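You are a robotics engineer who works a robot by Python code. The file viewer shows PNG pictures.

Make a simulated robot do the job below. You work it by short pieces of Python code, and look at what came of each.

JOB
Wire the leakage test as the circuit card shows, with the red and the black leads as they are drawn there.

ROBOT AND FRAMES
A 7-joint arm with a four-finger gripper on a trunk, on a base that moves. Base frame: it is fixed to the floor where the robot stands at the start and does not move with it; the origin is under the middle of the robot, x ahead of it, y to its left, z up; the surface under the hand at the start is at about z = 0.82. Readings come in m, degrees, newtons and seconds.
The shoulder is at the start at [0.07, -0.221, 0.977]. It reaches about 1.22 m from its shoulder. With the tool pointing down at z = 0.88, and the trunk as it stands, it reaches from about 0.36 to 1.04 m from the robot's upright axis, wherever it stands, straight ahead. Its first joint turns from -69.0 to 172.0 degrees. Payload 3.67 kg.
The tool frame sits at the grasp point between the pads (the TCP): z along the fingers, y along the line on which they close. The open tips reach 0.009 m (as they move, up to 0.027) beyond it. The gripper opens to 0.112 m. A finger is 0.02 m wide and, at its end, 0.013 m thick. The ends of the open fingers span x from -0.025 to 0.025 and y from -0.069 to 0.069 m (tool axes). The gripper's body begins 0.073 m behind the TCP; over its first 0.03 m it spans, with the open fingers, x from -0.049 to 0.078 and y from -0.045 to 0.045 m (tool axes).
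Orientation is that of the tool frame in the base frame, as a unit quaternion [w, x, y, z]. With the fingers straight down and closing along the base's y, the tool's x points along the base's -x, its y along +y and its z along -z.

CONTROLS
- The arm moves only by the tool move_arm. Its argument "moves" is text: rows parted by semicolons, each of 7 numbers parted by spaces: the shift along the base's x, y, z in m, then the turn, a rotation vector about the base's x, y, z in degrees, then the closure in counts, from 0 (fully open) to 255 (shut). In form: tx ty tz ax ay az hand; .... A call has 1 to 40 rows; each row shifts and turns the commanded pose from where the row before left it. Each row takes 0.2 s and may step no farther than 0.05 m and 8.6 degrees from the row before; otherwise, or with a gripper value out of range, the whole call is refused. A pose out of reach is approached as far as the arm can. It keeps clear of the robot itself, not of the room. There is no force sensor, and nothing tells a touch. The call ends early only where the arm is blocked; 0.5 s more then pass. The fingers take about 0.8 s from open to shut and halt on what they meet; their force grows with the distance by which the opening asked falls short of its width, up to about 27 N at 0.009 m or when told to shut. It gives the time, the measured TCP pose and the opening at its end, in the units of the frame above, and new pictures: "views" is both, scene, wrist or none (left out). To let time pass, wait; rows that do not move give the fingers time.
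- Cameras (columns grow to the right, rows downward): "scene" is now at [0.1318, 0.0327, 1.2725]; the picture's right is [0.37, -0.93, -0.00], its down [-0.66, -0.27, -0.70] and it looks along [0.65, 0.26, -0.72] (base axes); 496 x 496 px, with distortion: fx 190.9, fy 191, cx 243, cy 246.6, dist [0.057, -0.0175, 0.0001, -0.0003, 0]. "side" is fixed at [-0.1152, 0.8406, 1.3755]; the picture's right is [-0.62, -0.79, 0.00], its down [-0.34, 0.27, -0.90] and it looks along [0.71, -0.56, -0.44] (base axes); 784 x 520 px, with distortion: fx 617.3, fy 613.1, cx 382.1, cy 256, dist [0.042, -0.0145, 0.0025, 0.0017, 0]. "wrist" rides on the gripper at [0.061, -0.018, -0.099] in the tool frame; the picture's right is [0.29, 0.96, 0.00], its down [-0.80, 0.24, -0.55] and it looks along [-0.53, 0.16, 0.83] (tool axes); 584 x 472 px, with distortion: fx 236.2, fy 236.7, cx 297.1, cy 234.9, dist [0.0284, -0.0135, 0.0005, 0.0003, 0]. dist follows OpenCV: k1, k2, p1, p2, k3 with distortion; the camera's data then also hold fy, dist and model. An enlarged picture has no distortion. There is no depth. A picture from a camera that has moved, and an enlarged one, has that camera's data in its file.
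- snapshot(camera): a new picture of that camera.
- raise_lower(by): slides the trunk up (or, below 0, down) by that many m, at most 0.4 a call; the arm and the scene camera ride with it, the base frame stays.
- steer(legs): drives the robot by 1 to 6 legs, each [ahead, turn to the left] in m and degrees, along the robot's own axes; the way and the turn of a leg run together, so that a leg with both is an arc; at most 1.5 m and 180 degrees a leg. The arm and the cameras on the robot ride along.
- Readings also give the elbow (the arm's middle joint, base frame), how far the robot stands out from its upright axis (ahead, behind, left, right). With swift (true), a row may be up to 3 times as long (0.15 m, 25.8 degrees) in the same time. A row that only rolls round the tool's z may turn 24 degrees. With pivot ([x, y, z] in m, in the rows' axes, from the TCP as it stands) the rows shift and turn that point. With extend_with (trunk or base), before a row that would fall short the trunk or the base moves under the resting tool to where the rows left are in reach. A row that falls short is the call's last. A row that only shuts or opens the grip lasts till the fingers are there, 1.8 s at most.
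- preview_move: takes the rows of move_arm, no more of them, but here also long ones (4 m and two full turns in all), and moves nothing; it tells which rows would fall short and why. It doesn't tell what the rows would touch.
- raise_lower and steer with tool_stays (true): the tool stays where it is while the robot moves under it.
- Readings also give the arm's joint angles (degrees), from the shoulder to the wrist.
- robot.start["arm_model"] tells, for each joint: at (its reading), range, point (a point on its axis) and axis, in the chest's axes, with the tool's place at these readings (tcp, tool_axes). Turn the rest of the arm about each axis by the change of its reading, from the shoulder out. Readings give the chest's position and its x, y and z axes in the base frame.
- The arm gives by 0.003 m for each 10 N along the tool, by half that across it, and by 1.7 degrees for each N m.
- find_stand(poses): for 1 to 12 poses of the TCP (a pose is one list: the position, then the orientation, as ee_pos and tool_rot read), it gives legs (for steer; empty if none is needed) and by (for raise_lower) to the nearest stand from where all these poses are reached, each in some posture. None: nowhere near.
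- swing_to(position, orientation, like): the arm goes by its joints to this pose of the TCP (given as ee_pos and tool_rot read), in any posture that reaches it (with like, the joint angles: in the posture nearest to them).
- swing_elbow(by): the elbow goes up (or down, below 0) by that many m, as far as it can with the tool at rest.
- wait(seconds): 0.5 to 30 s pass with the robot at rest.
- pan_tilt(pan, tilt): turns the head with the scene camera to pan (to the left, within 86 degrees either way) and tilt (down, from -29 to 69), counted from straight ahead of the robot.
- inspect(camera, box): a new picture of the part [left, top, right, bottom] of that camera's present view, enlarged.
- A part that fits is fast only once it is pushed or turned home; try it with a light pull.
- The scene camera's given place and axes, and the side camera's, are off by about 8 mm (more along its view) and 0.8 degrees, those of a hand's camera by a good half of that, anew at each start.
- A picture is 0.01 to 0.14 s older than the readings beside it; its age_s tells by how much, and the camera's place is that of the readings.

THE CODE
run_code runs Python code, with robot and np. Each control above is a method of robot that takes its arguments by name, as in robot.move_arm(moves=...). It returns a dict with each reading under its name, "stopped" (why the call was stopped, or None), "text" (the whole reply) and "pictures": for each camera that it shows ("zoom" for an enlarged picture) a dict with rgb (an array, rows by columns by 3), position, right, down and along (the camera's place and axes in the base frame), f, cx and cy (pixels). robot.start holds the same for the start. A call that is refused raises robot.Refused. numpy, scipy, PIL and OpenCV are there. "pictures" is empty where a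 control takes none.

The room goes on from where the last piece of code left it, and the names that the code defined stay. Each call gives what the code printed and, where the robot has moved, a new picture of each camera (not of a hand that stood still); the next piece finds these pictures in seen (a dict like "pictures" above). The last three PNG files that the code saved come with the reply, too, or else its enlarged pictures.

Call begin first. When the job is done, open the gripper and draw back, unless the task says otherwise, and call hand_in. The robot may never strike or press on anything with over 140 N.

Request:
begin()

```text
The code runs in /workdir/runs/start0.
t: 0.0
ee_pos: [0.5778, -0.292, 1.0188]
tool_rot: [0.0, -0.001, 1.0, 0.0]
finger_gap: 0.1119
joint angles: [169.6, -13.5, -18.4, 118.3, 19.1, -57.3, -26.9]
elbow: [0.1954, -0.1132, 1.4715]
trunk travel left (down, up): [-0.425, 0.415]
robot x, y, heading: [0.0025, -0.0001, -0.1]
stands out: [0.645, 0.28, 0.3, 0.37]
chest position: [0.0013, 0.0001, 0.9773]
chest axes: [[1.0, 0.0, -0.0001], [0.0, 1.0, 0.0002], [0.0001, -0.0002, 1.0]]
head pan, tilt: [22.0, 45.7]
at 0 s; pictures: scene, wrist, side
```

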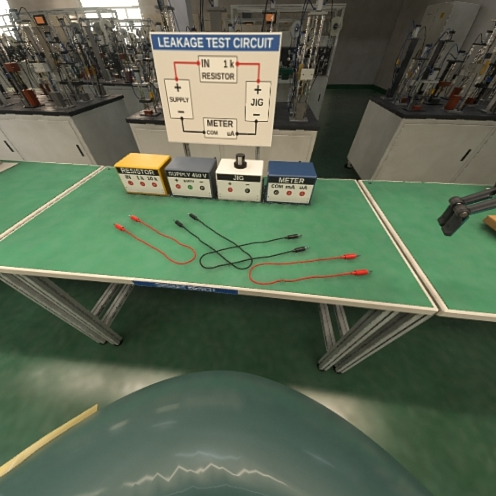

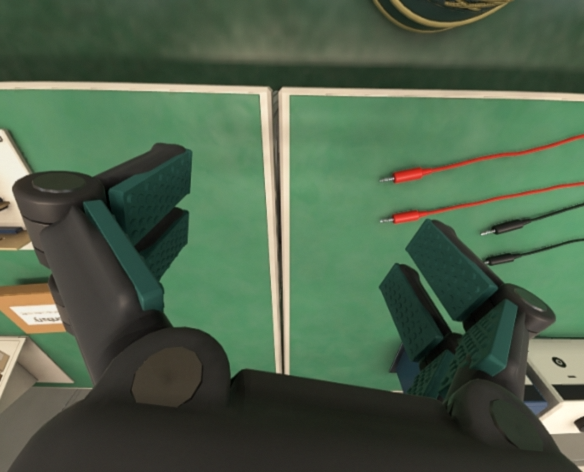

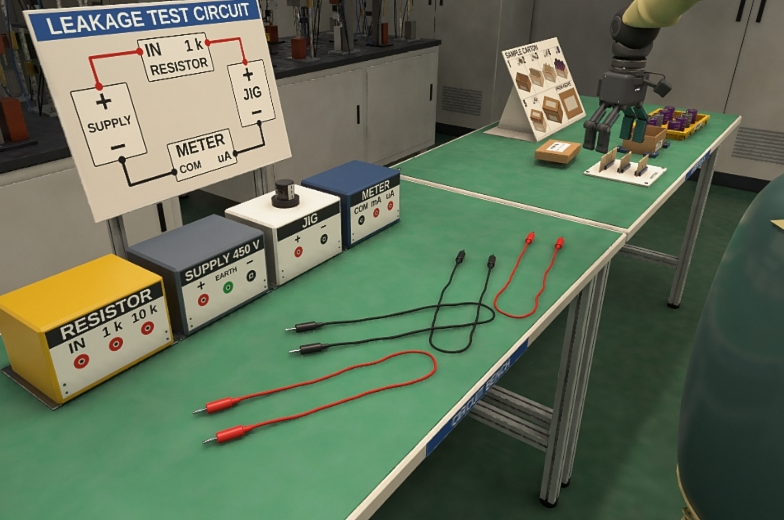

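```python
import os, json
from PIL import Image
print(robot.start.keys())
print(robot.start['arm_model'])
for k,v in robot.start['pictures'].items():
    print(k,{a:b for a,b in v.items() if a!='rgb'})
r=robot.inspect(camera='scene',box=[140,20,300,160])
r=robot.inspect(camera='scene',box=[105,140,225,220])
r=robot.inspect(camera='scene',box=[205,140,325,220])
print(r['text'])
print({a:b for a,b in r['pictures']['zoom'].items() if a!='rgb'})
```

```text
dict_keys(['stopped', 'text', 't', 'ee_pos', 'tool_rot', 'finger_gap', 'joint angles', 'elbow', 'trunk travel left (down, up)', 'robot x, y, heading', 'stands out', 'chest position', 'chest axes', 'head pan, tilt', 'pictures', 'arm_model'])
{'at': [169.6, -13.45, -18.37, 118.26, 19.07, -57.29, -26.88], 'range': [[-66.0, 170.0], [-23.0, 147.0], [-147.0, 147.0], [2.0, 144.0], [-164.0, 164.0], [-115.0, 115.0], [-172.0, 172.0]], 'point': [[0.0699, -0.1359, 0.0001], [0.0699, -0.2212, 0.0001], [0.0973, -0.1849, 0.1494], [0.1958, -0.1114, 0.4939], [0.3331, -0.1676, 0.44], [0.5782, -0.2917, 0.2637], [0.5782, -0.2916, 0.2087]], 'axis': [[0.0, -1.0, 0.0002], [0.9836, 0.0, -0.1805], [0.1755, 0.2329, 0.9565], [0.2701, 0.9229, -0.2742], [0.7508, -0.3802, -0.5402], [-0.4522, -0.8919, -0.0007], [0.0006, 0.0005, -1.0]], 'slides': [False, False, False, False, False, False, False], 'tcp': [0.5783, -0.2916, 0.0422], 'tool_axes': [[-1.0, 0.0002, -0.0006], [0.0002, 1.0, 0.0005], [0.0006, 0.0005, -1.0]]}
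scene {'position': array([0.1318, 0.0327, 1.2725]), 'right': array([ 3.749e-01, -9.271e-01, -3.000e-04]), 'down': array([-0.6631, -0.268 , -0.699 ]), 'along': array([ 0.6479,  0.2622, -0.7152]), 'f': 190.9, 'cx': 243.0, 'cy': 246.6, 'fy': 191.0, 'dist': array([ 0.057 , -0.0175,  0.0001, -0.0003,  0.    ]), 'model': 'radial', 'age_s': 0.033}
wrist {'position': array([ 0.5177, -0.312 ,  1.1191]), 'right': array([-2.886e-01,  9.574e-01,  6.000e-04]), 'down': array([0.7967, 0.2398, 0.5547]), 'along': array([ 0.531 ,  0.1606, -0.8321]), 'f': 236.2, 'cx': 297.1, 'cy': 234.9, 'fy': 236.7, 'dist': array([ 0.0284, -0.0135,  0.0005,  0.0003,  0.    ]), 'model': 'radial', 'age_s': 0.041}
side {'position': array([-0.1152,  0.8406,  1.3755]), 'right': array([-0.618 , -0.7862,  0.    ]), 'down': array([-0.3448,  0.271 , -0.8987]), 'along': array([ 0.7065, -0.5554, -0.4385]), 'f': 617.3, 'cx': 382.1, 'cy': 256.0, 'fy': 613.1, 'dist': array([ 0.042 , -0.0145,  0.0025,  0.0017,  0.    ]), 'model': 'radial', 'age_s': 0.041}
4.17 times; it has an f, cx and cy of its own
{'position': array([0.1318, 0.0327, 1.2725]), 'right': array([ 3.749e-01, -9.271e-01, -3.000e-04]), 'down': array([-0.6631, -0.268 , -0.699 ]), 'along': array([ 0.6479,  0.2622, -0.7152]), 'f': 795.7, 'cx': 157.5, 'cy': 521.2, 'age_s': 0.033}
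at 0 s; pictures: 002_zoom.png, 003_zoom.png, 004_zoom.png
```

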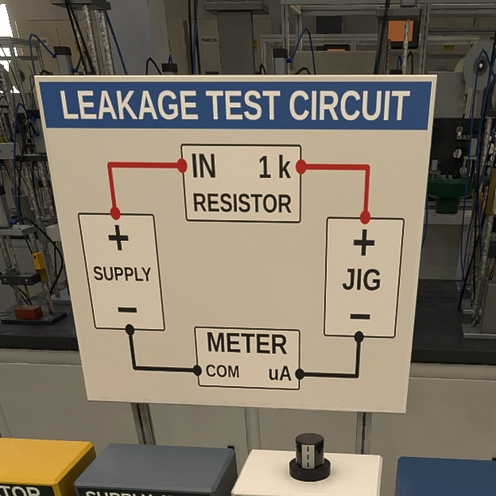

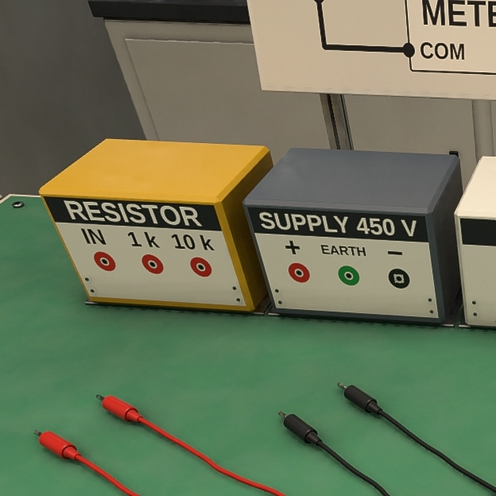

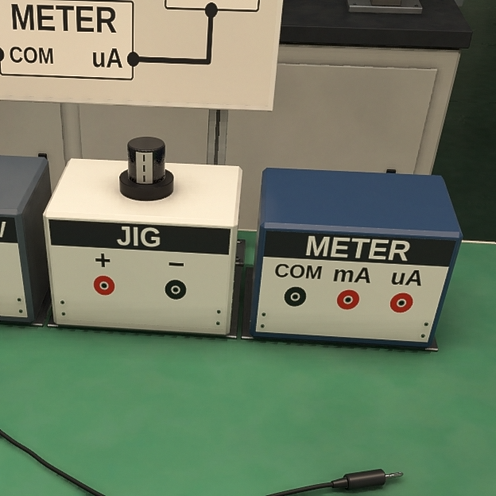

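```python
import cv2
from scipy.spatial.transform import Rotation as Rot
np.set_printoptions(precision=4,suppress=True,linewidth=150)
def camK(c):
    K=np.array([[c['f'],0,c['cx']],[0,c.get('fy',c['f']),c['cy']],[0,0,1.]])
    d=np.array(c.get('dist',np.zeros(5)),float)
    return K,d
def camR(c):
    R=np.array([c['right'],c['down'],c['along']],float).T
    u,s,vt=np.linalg.svd(R); return u@vt
def ray(c,uv):
    K,d=camK(c)
    p=cv2.undistortPointsIter(np.array([[uv]],float),K,d,None,None,(3,100,1e-10))[0,0]
    v=camR(c)@np.array([p[0],p[1],1.]); return np.array(c['position'],float),v/np.linalg.norm(v)
def onz(c,uv,z):
    o,v=ray(c,uv); return o+v*(z-o[2])/v[2]
def onplane(c,uv,p0,n):
    o,v=ray(c,uv); return o+v*np.dot(np.array(p0)-o,n)/np.dot(v,n)
def proj(c,P):
    K,d=camK(c); P=np.atleast_2d(P).astype(float)
    Q=(P-np.array(c['position']))@camR(c)
    return cv2.projectPoints(Q,np.zeros(3),np.zeros(3),K,d)[0][:,0].squeeze()
def tri(obs):
    A=np.zeros((3,3));b=np.zeros(3);rs=[]
    for c,uv in obs:
        o,v=ray(c,uv);M=np.eye(3)-np.outer(v,v);A+=M;b+=M@o;rs.append((o,M))
    p=np.linalg.solve(A,b)
    return p,[round(float(np.linalg.norm(M@(p-o))),4) for o,M in rs]
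S0=robot.start['pictures']
z1=robot.inspect(camera='scene',box=[105,195,245,300])['pictures']['zoom']
z2=robot.inspect(camera='scene',box=[240,200,380,305])['pictures']['zoom']
z3=robot.inspect(camera='side',box=[180,210,590,470])['pictures']['zoom']
```

```text
at 0 s; pictures: 005_zoom.png, 006_zoom.png, 007_zoom.png
```

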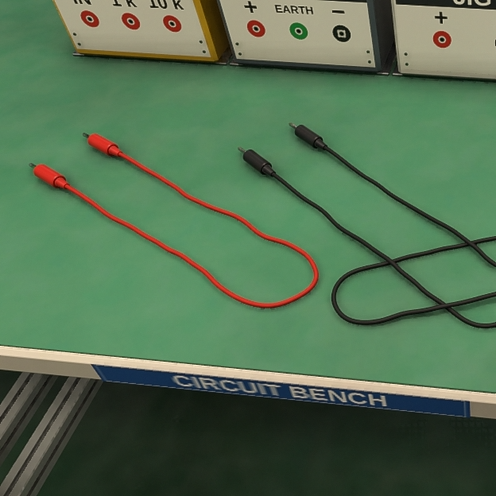

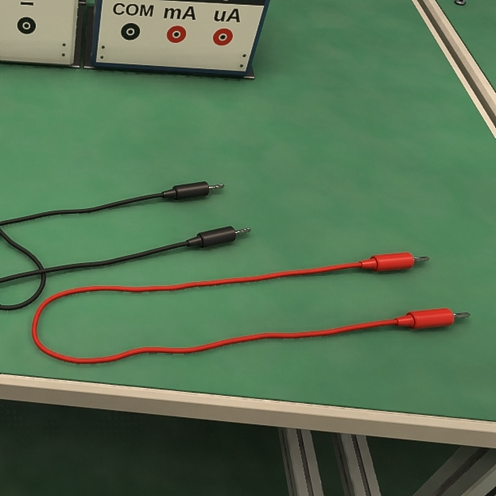

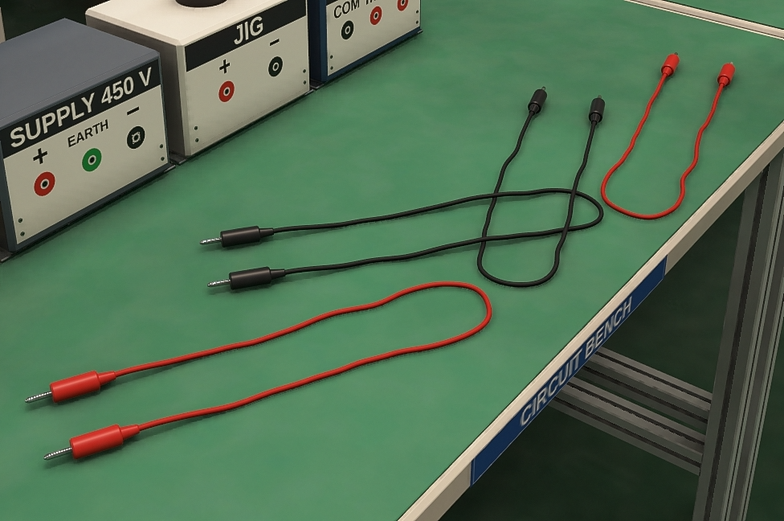

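```python
za=robot.inspect(camera='side',box=[0,200,290,410])['pictures']['zoom']
zb=robot.inspect(camera='side',box=[220,150,420,300])['pictures']['zoom']
zc=robot.inspect(camera='side',box=[380,210,600,370])['pictures']['zoom']
sc=S0['scene'];sd=S0['side']
pl={'R1a':((102,144),(75,387)),'R1b':((49,175),(97,441)),'K1a':((309,137),(240,236)),'K1b':((257,161),(250,278))}
for k,(a,b) in pl.items(): print(k,tri([(z1,a),(z3,b)]),onz(z1,a,0.827),onz(z3,b,0.827))
pl={'K2a':((191,190),(538,100)),'K2b':((217,236),(597,108)),'R2a':((393,262),(670,64)),'R2b':((432,318),(727,73))}
for k,(a,b) in pl.items(): print(k,tri([(z2,a),(z3,b)]),onz(z2,a,0.827),onz(z3,b,0.827))
so={'IN':((104,261),(82,361)),'1k':((152,264),(116,344))}
print('S+',tri([(z1,(256,29)),(z3,(44,183))]))
print('E',tri([(z1,(299,31)),(z3,(91,159))]))
print('S-',tri([(z1,(342,33)),(z3,(136,137))]))
print('J+',tri([(z1,(442,39)),(z3,(226,91))]))
print('J-',tri([(z2,(26,25)),(z3,(275,66))]))
print('COM',tri([(z2,(130,31)),(z3,(347,30))]))
print('mA',tri([(z2,(176,34)),(z3,(376,15))]))
print('IN',tri([(z1,(90,19)),(sd,(82,361))]))
print('1k',tri([(z1,(131,21)),(sd,(116,344))]))
print('10k',tri([(z1,(172,23)),(sd,(148,328))]))
```

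```text
R1a (array([0.514 , 0.6123, 0.8425]), [0.0054, 0.0054]) [0.5204 0.627  0.827 ] [0.541  0.6045 0.827 ]
R1b (array([0.4564, 0.6237, 0.8425]), [0.0054, 0.0054]) [0.4612 0.6389 0.827 ] [0.4811 0.6166 0.827 ]
K1a (array([0.6053, 0.4241, 0.842 ]), [0.0065, 0.0065]) [0.612  0.4324 0.827 ] [0.6369 0.409  0.827 ]
K1b (array([0.5504, 0.4495, 0.8424]), [0.0055, 0.0055]) [0.5575 0.4596 0.827 ] [0.5786 0.4358 0.827 ]
K2a (array([0.6322, 0.0556, 0.8456]), [0.0058, 0.0058]) [0.6448 0.0557 0.827 ] [0.6689 0.0219 0.827 ]
K2b (array([0.5819, 0.023 , 0.8463]), [0.0059, 0.0059]) [0.5935 0.0218 0.827 ] [ 0.6175 -0.0129  0.827 ]
R2a (array([ 0.6064, -0.1176,  0.8465]), [0.0059, 0.0059]) [ 0.6191 -0.1237  0.827 ] [ 0.6432 -0.1599  0.827 ]
R2b (array([ 0.5534, -0.1454,  0.8481]), [0.0051, 0.0051]) [ 0.567  -0.1536  0.827 ] [ 0.5884 -0.1904  0.827 ]
S+ (array([0.7034, 0.5453, 0.8903]), [0.0068, 0.0068])
E (array([0.7174, 0.4978, 0.8903]), [0.0067, 0.0067])
S- (array([0.73  , 0.4499, 0.8907]), [0.0062, 0.0062])
J+ (array([0.7599, 0.3412, 0.891 ]), [0.0065, 0.0065])
J- (array([0.7774, 0.275 , 0.8917]), [0.0067, 0.0067])
COM (array([0.8069, 0.1661, 0.8921]), [0.0066, 0.0066])
mA (array([0.8186, 0.1187, 0.8929]), [0.007, 0.007])
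IN (array([0.6499, 0.7341, 0.8907]), [0.0062, 0.0062])
1k (array([0.6638, 0.6874, 0.8904]), [0.0059, 0.0059])
10k (array([0.6763, 0.6396, 0.891 ]), [0.0057, 0.0057])
at 0 s; pictures: 008_zoom.png, 009_zoom.png, 010_zoom.png
```

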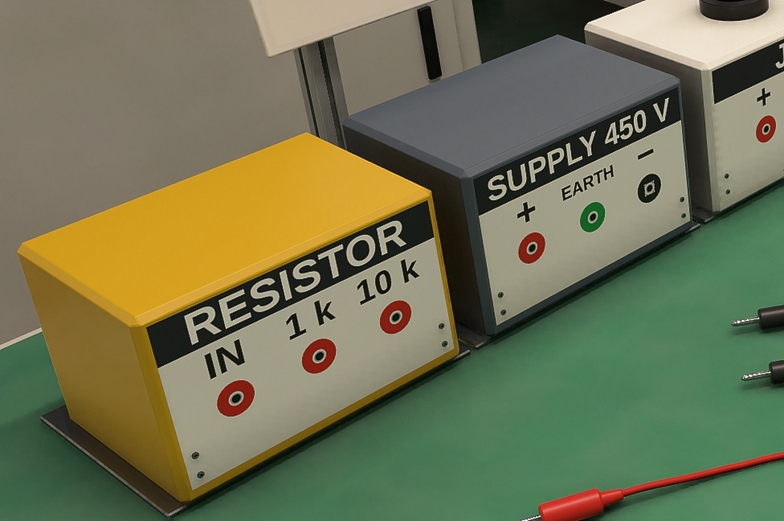

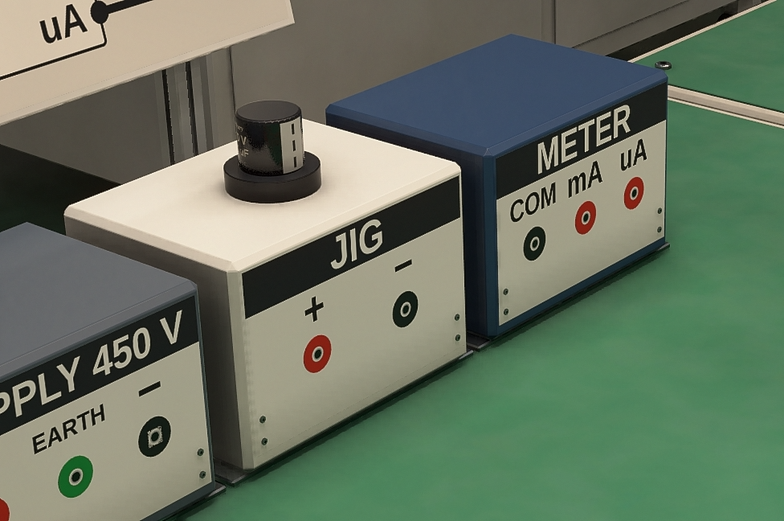

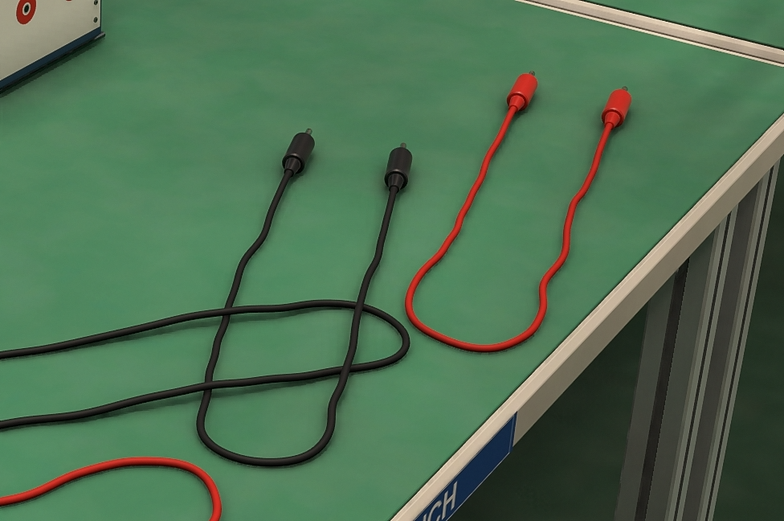

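```python
for uv in [(5,268),(130,279),(300,294),(435,308),(358,181),(110,166)]: print(uv,onz(sc,uv,0.82))
def quat(R):
    q=Rot.from_matrix(R).as_quat(); return [float(q[3]),float(q[0]),float(q[1]),float(q[2])]
def Rq(q): return Rot.from_quat([q[1],q[2],q[3],q[0]]).as_matrix()
R0=np.diag([-1.,1,-1])
def Rtool(yaw,pitch=0,roll=0):
    # yaw: heading of tool -x; pitch>0: fingers point forward
    return (Rot.from_euler('z',yaw,degrees=True)*Rot.from_euler('y',-pitch,degrees=True)*Rot.from_euler('x',roll,degrees=True)).as_matrix()@R0
poses=[[0.62,0.73,0.9]+quat(Rtool(15)),[0.8,0.06,0.9]+quat(Rtool(15)),[0.46,0.62,0.85]+quat(Rtool(70)),[0.55,-0.15,0.85]+quat(Rtool(-60))]
for p in poses: print(robot.find_stand(poses=[p])['text'])
print(robot.find_stand(poses=poses)['text'])
z=robot.inspect(camera='side',box=[560,40,700,170])
z=robot.inspect(camera='scene',box=[420,170,496,246])
z=robot.inspect(camera='side',box=[225,255,275,295])
```

```text
(5, 268) [0.2066 0.7993 0.82  ]
(130, 279) [0.3058 0.4442 0.82  ]
(300, 294) [ 0.4356 -0.0073  0.82  ]
(435, 308) [ 0.5232 -0.316   0.82  ]
(358, 181) [ 1.1601 -0.1503  0.82  ]
(110, 166) [0.8354 1.0885 0.82  ]
legs: [[0.0, 76.0], [0.3092, 0.0], [0.0, -61.0]]
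by: 0.0
legs: []
by: 0.0
legs: [[0.0, -90.0], [-0.15, 0.0], [0.0, 90.0]]
by: 0.1
legs: []
by: 0.0
legs: [[0.0, -90.0], [-0.375, 0.0], [0.0, 90.0]]
by: 0.0
at 0 s; pictures: scene, wrist, side, 016_zoom.png, 017_zoom.png, 018_zoom.png
```

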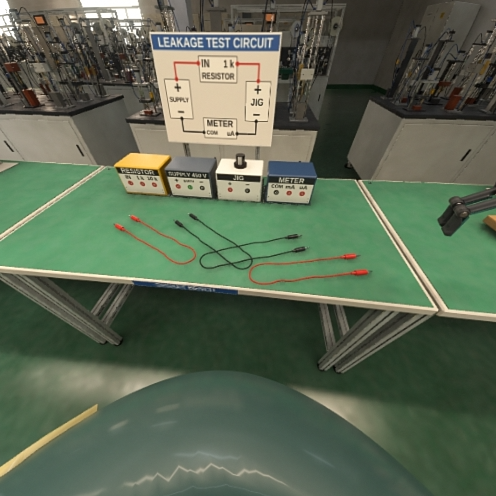

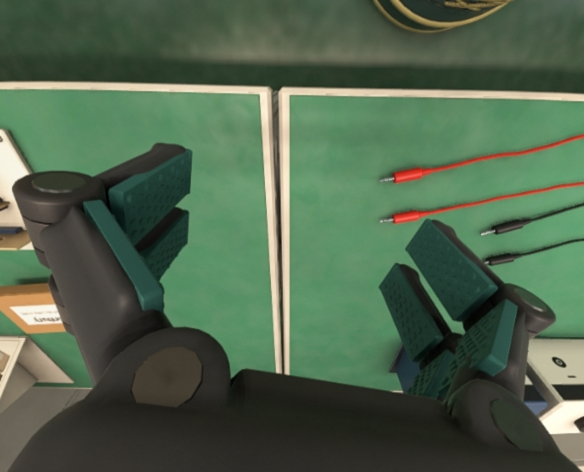

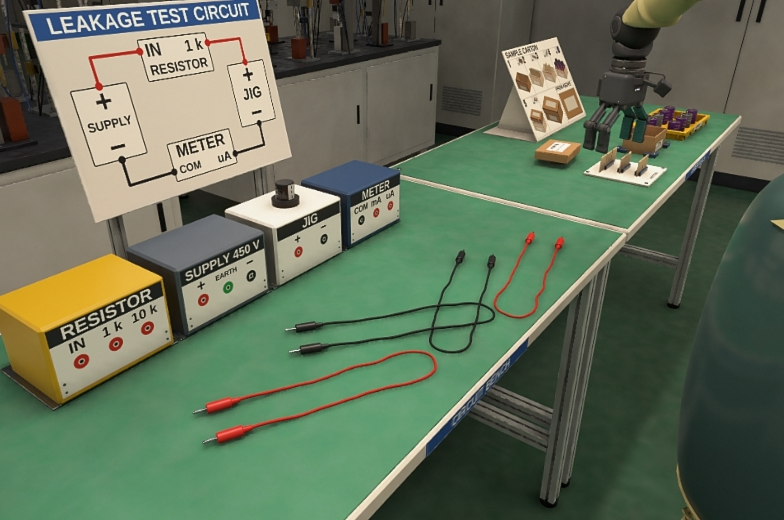

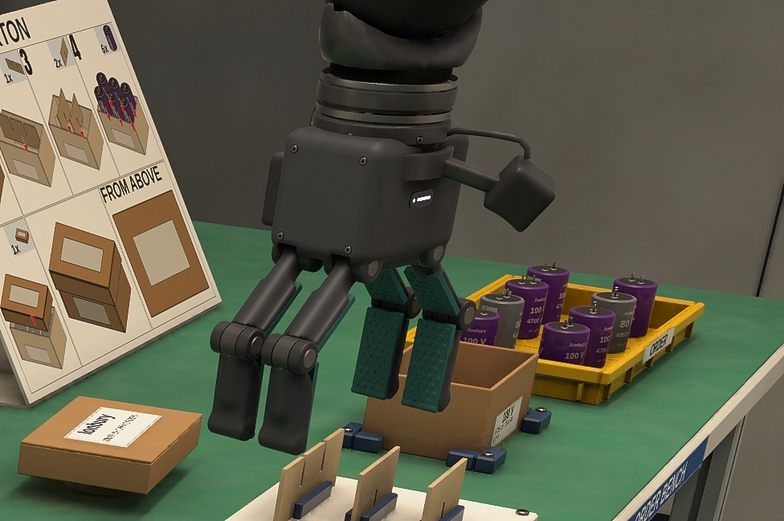

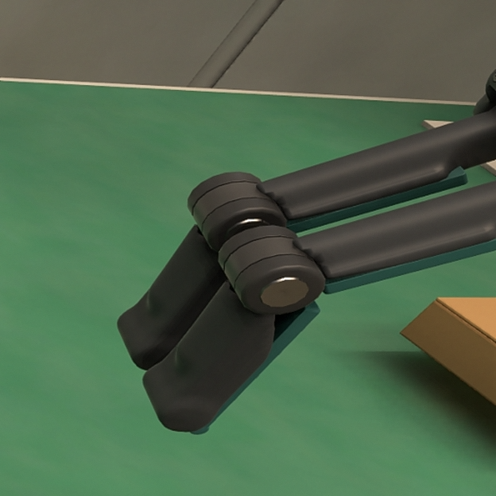

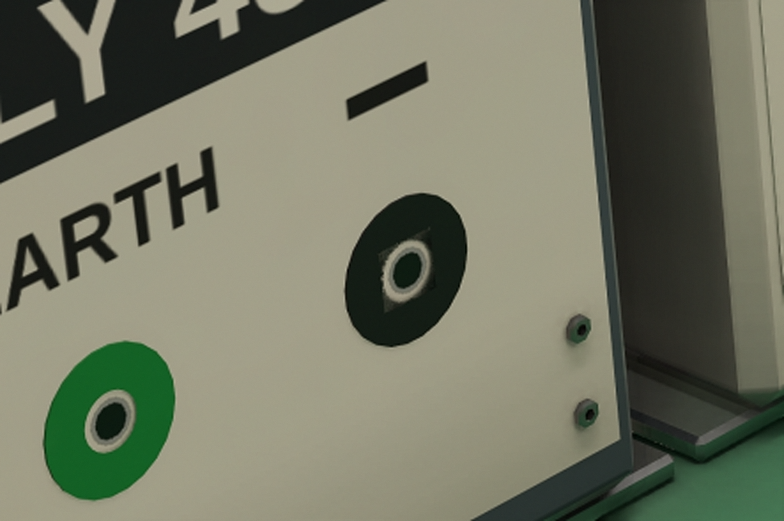

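```python
a=robot.pan_tilt(pan=85,tilt=40)['pictures']['scene']
b=robot.pan_tilt(pan=-80,tilt=40)['pictures']['scene']
r=robot.pan_tilt(pan=10,tilt=45)
Image.fromarray(np.hstack([a['rgb'],b['rgb']])).resize((1488,744)).save('look.png')
print(r['text'])
```

```text
t: 8.6
ee_pos: [0.5778, -0.292, 1.0188]
tool_rot: [0.0, -0.001, 1.0, 0.0]
finger_gap: 0.1119
joint angles: [169.6, -13.5, -18.4, 118.3, 19.1, -57.3, -26.9]
elbow: [0.1954, -0.1132, 1.4715]
trunk travel left (down, up): [-0.425, 0.415]
robot x, y, heading: [0.0025, -0.0001, -0.1]
stands out: [0.645, 0.28, 0.3, 0.37]
chest position: [0.0013, 0.0001, 0.9773]
chest axes: [[1.0, 0.0, -0.0001], [0.0, 1.0, 0.0002], [0.0001, -0.0002, 1.0]]
head pan, tilt: [10.1, 45.1]
at 9 s; pictures: scene, wrist, side, look.png
```

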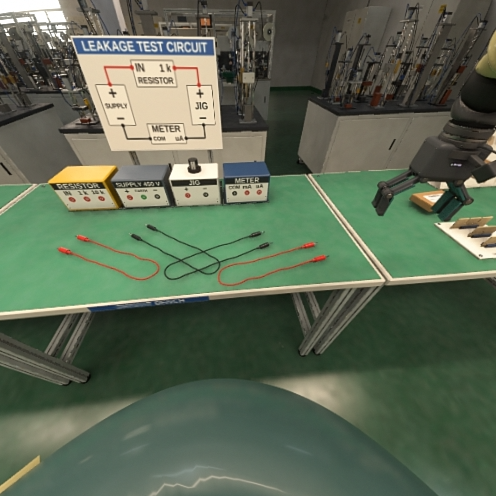

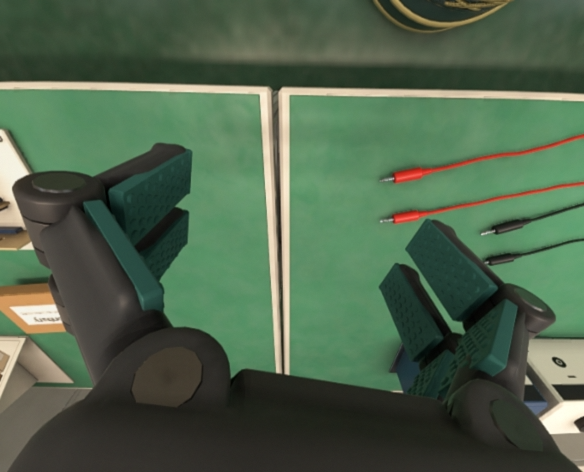

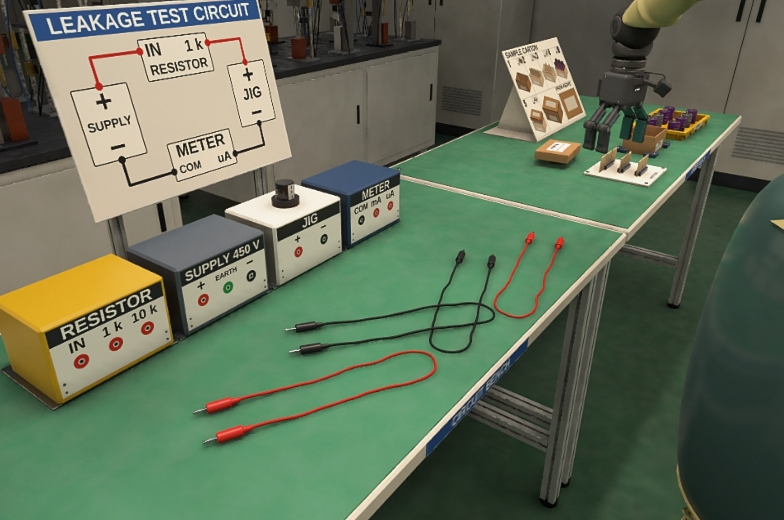

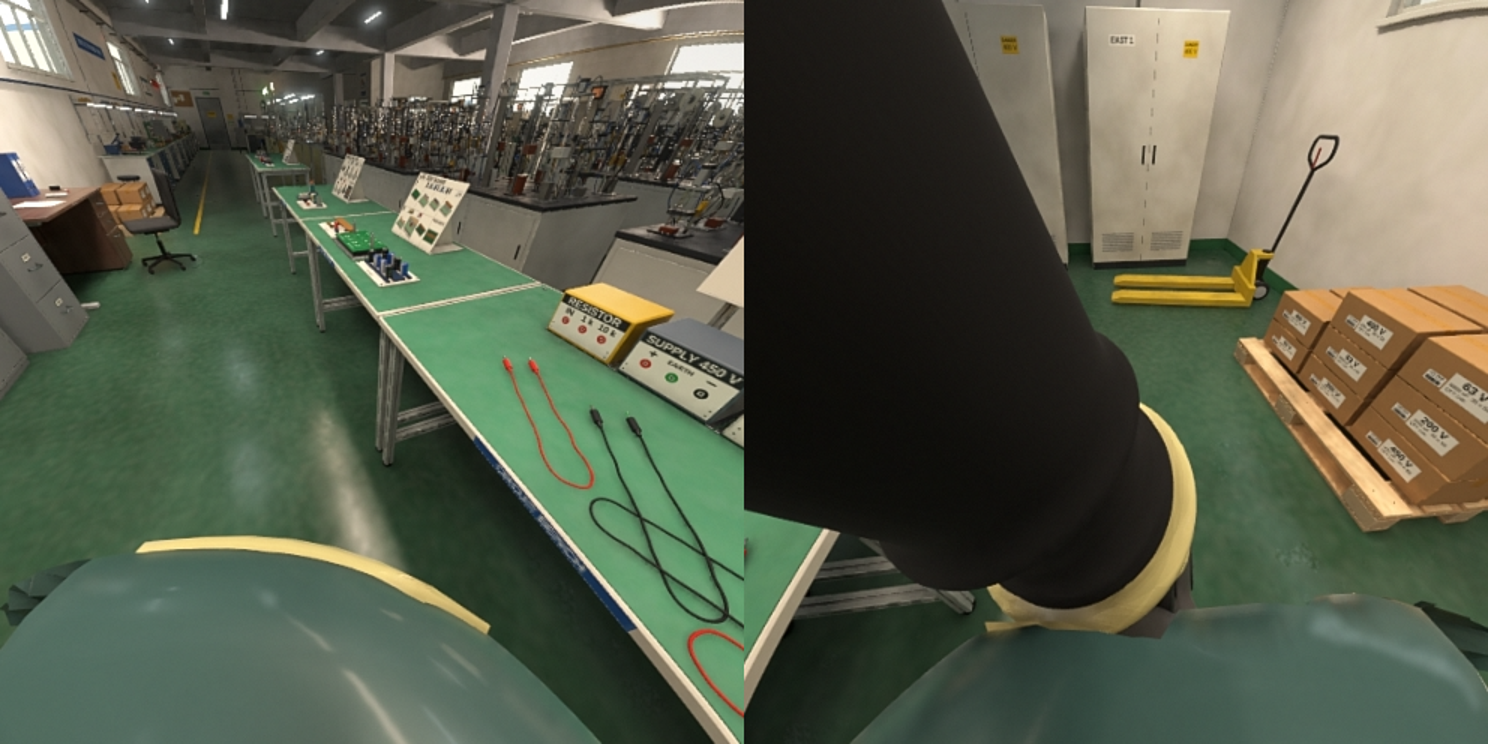

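```python
r=robot.raise_lower(by=0.15);print(r['text'])
r=robot.steer(legs=[[0,-74.5]]);print(r['text'])
r=robot.steer(legs=[[-0.36,0]]);print(r['text'])
r=robot.steer(legs=[[0,90]]);print(r['text'])
```

```text
t: 11.0
ee_pos: [0.5787, -0.2925, 1.1672]
tool_rot: [0.0, -0.001, 1.0, 0.0]
finger_gap: 0.1119
joint angles: [169.6, -13.4, -18.4, 118.2, 19.1, -57.3, -26.9]
elbow: [0.1938, -0.1129, 1.6194]
trunk travel left (down, up): [-0.575, 0.265]
robot x, y, heading: [0.0025, -0.0001, -0.1]
stands out: [0.645, 0.28, 0.3, 0.371]
chest position: [0.0007, -0.0004, 1.1258]
chest axes: [[1.0, 0.0, -0.0001], [0.0, 1.0, 0.0003], [0.0001, -0.0003, 1.0]]
head pan, tilt: [10.1, 45.1]
t: 14.6
ee_pos: [-0.1413, -0.6323, 1.1689]
tool_rot: [0.001, 0.615, 0.789, 0.0]
finger_gap: 0.1119
joint angles: [169.6, -13.4, -18.4, 118.3, 19.1, -57.3, -26.9]
elbow: [-0.0611, -0.2174, 1.6198]
trunk travel left (down, up): [-0.574, 0.266]
robot x, y, heading: [-0.0001, -0.0001, -75.7]
stands out: [0.644, 0.28, 0.3, 0.371]
chest position: [0.0002, -0.0003, 1.1259]
chest axes: [[0.2452, -0.9695, 0.0], [0.9695, 0.2452, 0.0004], [-0.0004, -0.0001, 1.0]]
head pan, tilt: [10.1, 45.1]
t: 16.9
ee_pos: [-0.2327, -0.2904, 1.1681]
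tool_rot: [0.0, 0.619, 0.786, 0.0]
finger_gap: 0.1119
joint angles: [169.6, -13.4, -18.4, 118.3, 19.1, -57.3, -26.9]
elbow: [-0.1456, 0.1247, 1.6199]
trunk travel left (down, up): [-0.574, 0.266]
robot x, y, heading: [-0.0857, 0.3456, -76.1]
stands out: [0.645, 0.28, 0.3, 0.371]
chest position: [-0.0849, 0.3395, 1.1265]
chest axes: [[0.2373, -0.9714, -0.0009], [0.9714, 0.2373, 0.0003], [-0.0001, -0.0009, 1.0]]
head pan, tilt: [10.1, 45.1]
t: 21.1
ee_pos: [0.545, 0.1896, 1.1692]
tool_rot: [0.0, -0.116, 0.993, 0.0]
finger_gap: 0.1119
joint angles: [169.6, -13.4, -18.4, 118.3, 19.0, -57.2, -26.9]
elbow: [0.1298, 0.2776, 1.6222]
trunk travel left (down, up): [-0.574, 0.266]
robot x, y, heading: [-0.0873, 0.341, 13.3]
stands out: [0.644, 0.28, 0.3, 0.372]
chest position: [-0.0857, 0.342, 1.127]
chest axes: [[0.973, 0.2307, 0.0], [-0.2307, 0.973, 0.0006], [0.0001, -0.0005, 1.0]]
head pan, tilt: [10.1, 45.1]
at 21 s; pictures: scene, wrist, side
```

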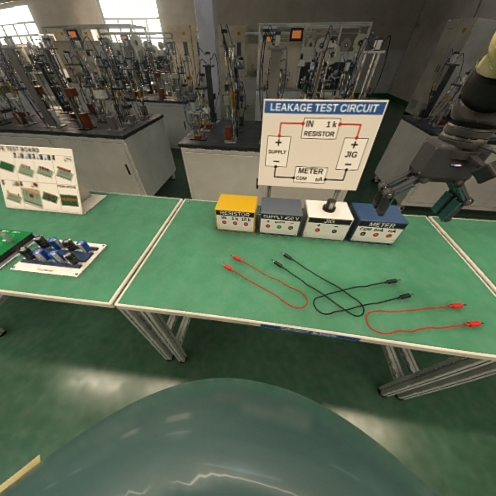

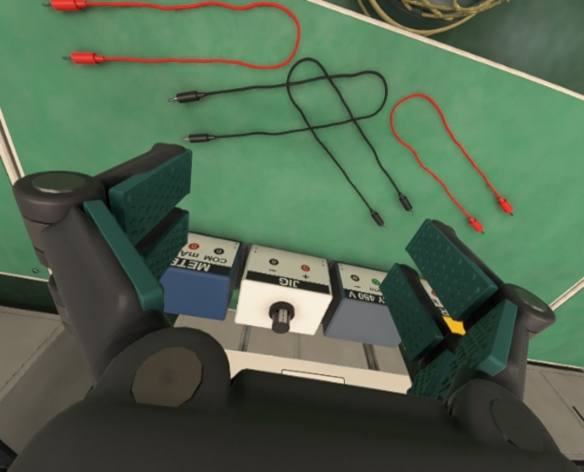

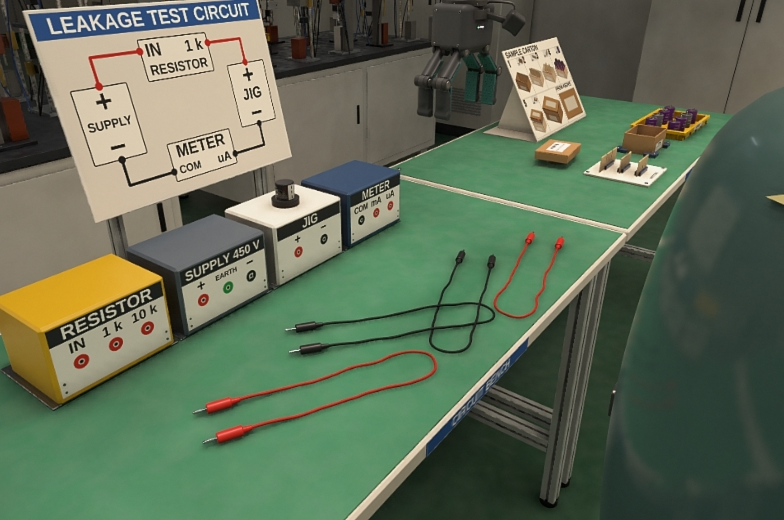

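```python
ST={'r':r,'hand':0}
def pose(r=None):
    r=r or ST['r']; return np.array(r['ee_pos'],float),Rq(r['tool_rot'])
def mkrows(dp,rv,hand,step=0.03,astep=6.0,n=None):
    n=n or max(1,int(np.ceil(max(np.linalg.norm(dp)/step,np.linalg.norm(rv)/astep))))
    return [list(np.array(dp)/n)+list(np.array(rv)/n)+[hand]]*n
def fmt(rows): return '; '.join(' '.join('%.5f'%x for x in w[:6])+' %d'%w[6] for w in rows)
def run(rows,views='none',**kw):
    for i in range(0,len(rows),40):
        r=robot.move_arm(moves=fmt(rows[i:i+40]),views=views,**kw); ST['r']=r; ST['hand']=int(rows[i:i+40][-1][6])
        if r['stopped']: print('STOPPED',r['stopped']); break
    return r
def rel(dp,rv=(0,0,0),hand=None,step=0.03,astep=6.0,n=None,**kw):
    hand=ST['hand'] if hand is None else hand
    return run(mkrows(np.array(dp,float),np.array(rv,float),hand,step,astep,n),**kw)
def goto(p,R=None,hand=None,step=0.03,astep=6.0,**kw):
    p0,Rc=pose()
    rv=np.zeros(3) if R is None else Rot.from_matrix(R@Rc.T).as_rotvec(degrees=True)
    return rel(np.array(p)-p0,rv,hand,step,astep,**kw)
def grip(h): return run([[0,0,0,0,0,0,h]])
def ypr(R):
    e=Rot.from_matrix(R@R0.T).as_euler('ZYX',degrees=True); return np.array([e[0],-e[1],e[2]])
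def show(r=None):
    r=r or ST['r'];p,R=pose(r)
    print('t',r['t'],'p',p,'ypr',ypr(R).round(2),'gap',r['finger_gap'],'q',r['joint angles'],'elb',r['elbow'],'chest',r['chest position'])
def snap(cam): 
    return robot.snapshot(camera=cam)['pictures'][cam]
def zoom(cam,box): return robot.inspect(camera=cam,box=[float(b) for b in box])['pictures']['zoom']
r=robot.pan_tilt(pan=-8,tilt=40);ST['r']=r
r=goto([0.60,0.33,1.02],Rtool(15.4),views='wrist');show()
print(r['text'])
w=r['pictures']['wrist'];p,R=pose()
print(R.T@(w['position']-p),R.T@camR(w))
```

```text
t 24.4 p [0.5991 0.3332 1.02  ] ypr [15.29 -0.11  0.02] gap 0.1119 q [155.0, -11.7, -2.0, 113.8, 17.1, -42.5, -11.6] elb [0.2505, 0.3003, 1.5723] chest [-0.0854, 0.3418, 1.1268]
t: 24.4
ee_pos: [0.5991, 0.3332, 1.02]
tool_rot: [-0.001, -0.133, 0.991, 0.0]
finger_gap: 0.1119
joint angles: [155.0, -11.7, -2.0, 113.8, 17.1, -42.5, -11.6]
elbow: [0.2505, 0.3003, 1.5723]
joints allow a turn about the tool's z of: [10.0, -230.0]
trunk travel left (down, up): [-0.574, 0.266]
robot x, y, heading: [-0.0873, 0.341, 13.3]
stands out: [0.726, 0.28, 0.3, 0.3]
chest position: [-0.0854, 0.3418, 1.1268]
chest axes: [[0.9733, 0.2297, 0.0], [-0.2297, 0.9733, -0.0002], [0.0, 0.0002, 1.0]]
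head pan, tilt: [-8.1, 40.0]
[ 0.061  -0.0179 -0.101 ] [[ 0.2882 -0.7966 -0.5313]
 [ 0.9576  0.2403  0.1592]
 [ 0.0009 -0.5546  0.8321]]
at 24 s; pictures: scene, wrist, side
```

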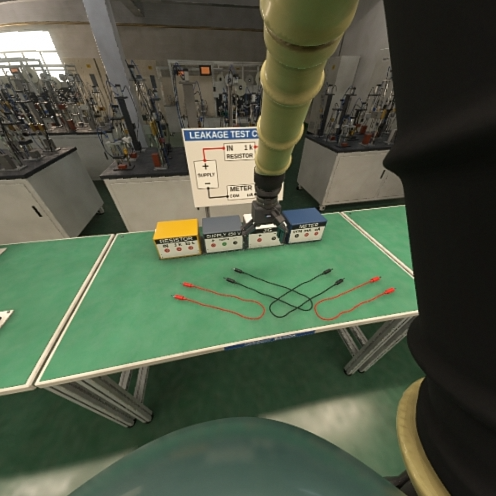

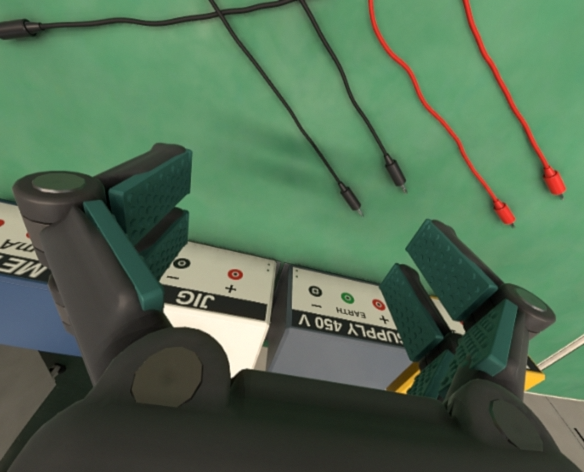

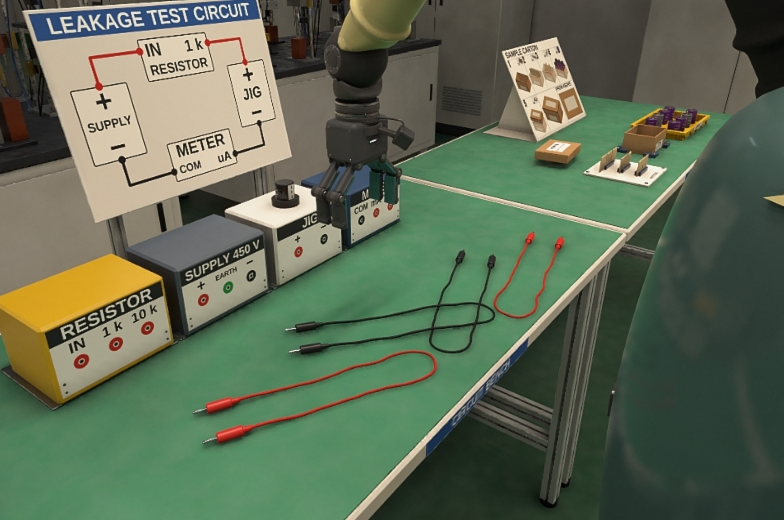

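```python
for a in [-30,-80,80]:
    print(a,robot.preview_move(moves='0 0 0 0 0 %d 0'%a)['text'])
for i in range(3):
    r=rel([0,0.01,0],views='wrist');w=r['pictures']['wrist'];p,R=pose()
    print(p,w['position'],R.T@(w['position']-p),w['along'],r['tool_rot'])
for i in range(3):
    r=rel([0,-0.01,0],views='wrist');w=r['pictures']['wrist'];p,R=pose()
    print(p,w['position'],R.T@(w['position']-p),w['along'],r['tool_rot'])
w=snap('wrist');print(w['position'],w['along'])
r=robot.wait(seconds=0.5);w=snap('wrist');print(r['ee_pos'],w['position'],w['along'])
```

```text
-30 every row is in reach
-80 every row is in reach
80 every row is in reach
[0.5993 0.3417 1.0201] [0.5454 0.308  1.1194] [ 0.061  -0.0181 -0.0992] [ 0.4665  0.2923 -0.8349] [-0.001, -0.133, 0.991, 0.001]
[0.5997 0.3507 1.0208] [0.5459 0.3172 1.1185] [ 0.0609 -0.0179 -0.0976] [ 0.4679  0.2939 -0.8334] [-0.001, -0.133, 0.991, 0.001]
[0.6015 0.3609 1.0193] [0.5474 0.3269 1.1185] [ 0.0613 -0.0183 -0.0991] [ 0.4683  0.2946 -0.833 ] [-0.001, -0.133, 0.991, 0.001]
[0.6006 0.3514 1.0214] [0.5465 0.3167 1.12  ] [ 0.0615 -0.019  -0.0985] [ 0.4676  0.2957 -0.8329] [-0.001, -0.133, 0.991, 0.001]
[0.6002 0.3414 1.0207] [0.5477 0.3073 1.1207] [ 0.0597 -0.0187 -0.1   ] [ 0.4685  0.2951 -0.8328] [-0.001, -0.132, 0.991, 0.002]
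[0.5984 0.3322 1.0213] [0.5443 0.2967 1.1184] [ 0.0616 -0.0197 -0.0971] [ 0.4678  0.2949 -0.8332] [-0.001, -0.132, 0.991, 0.002]
[0.5443 0.2967 1.1184] [ 0.4678  0.2949 -0.8332]
[0.5993, 0.3312, 1.0208] [0.5455 0.2966 1.1193] [ 0.4683  0.2937 -0.8334]
at 29 s; pictures: scene, wrist, side
```

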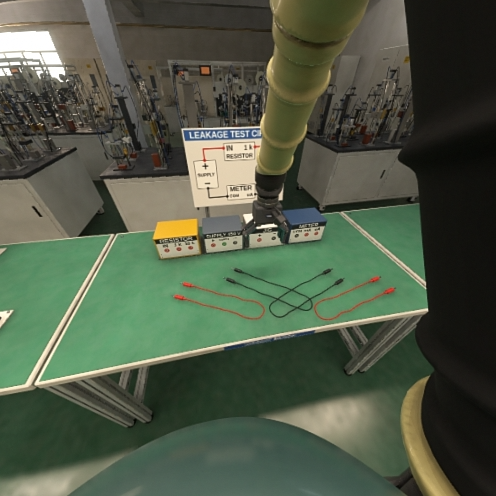

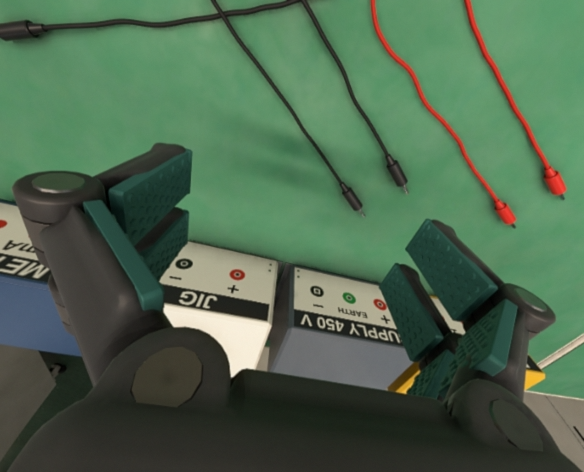

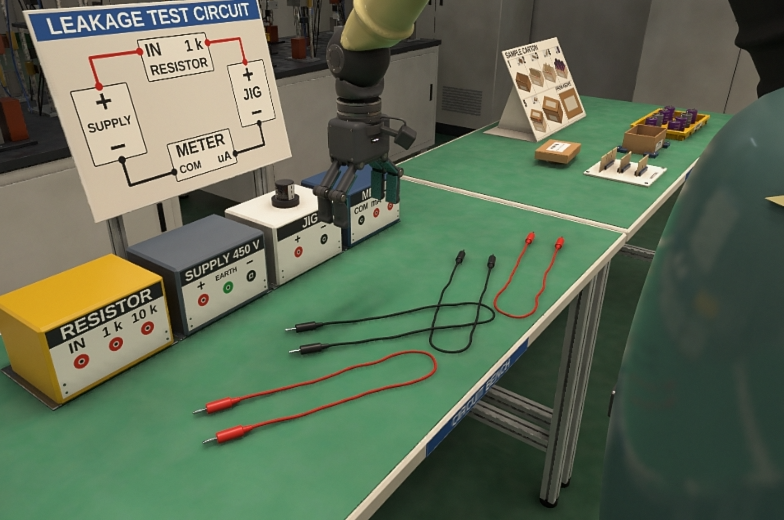

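```python
ims=[];wr=[]
for h in [0,140,180,215]:
    r=grip(h); 
    z=zoom('side',[295,110,435,250]); w=snap('wrist')
    print(h,r['finger_gap'],z['rgb'].shape,z['f'],z['cx'],z['cy'])
    ims.append(z);wr.append(w)
Image.fromarray(np.vstack([np.hstack([ims[0]['rgb'],ims[1]['rgb']]),np.hstack([ims[2]['rgb'],ims[3]['rgb']])])).save('a.png')
Image.fromarray(np.vstack([np.hstack([wr[0]['rgb'],wr[1]['rgb']]),np.hstack([wr[2]['rgb'],wr[3]['rgb']])])).save('b.png')
```

```text
0 0.1119 (521, 784, 3) 2281.7 455.1 542.8
140 0.0507 (521, 784, 3) 2281.7 455.1 542.8
180 0.033 (521, 784, 3) 2281.7 455.1 542.8
215 0.0177 (521, 784, 3) 2281.7 455.1 542.8
at 33 s; pictures: scene, wrist, side, a.png, b.png
```

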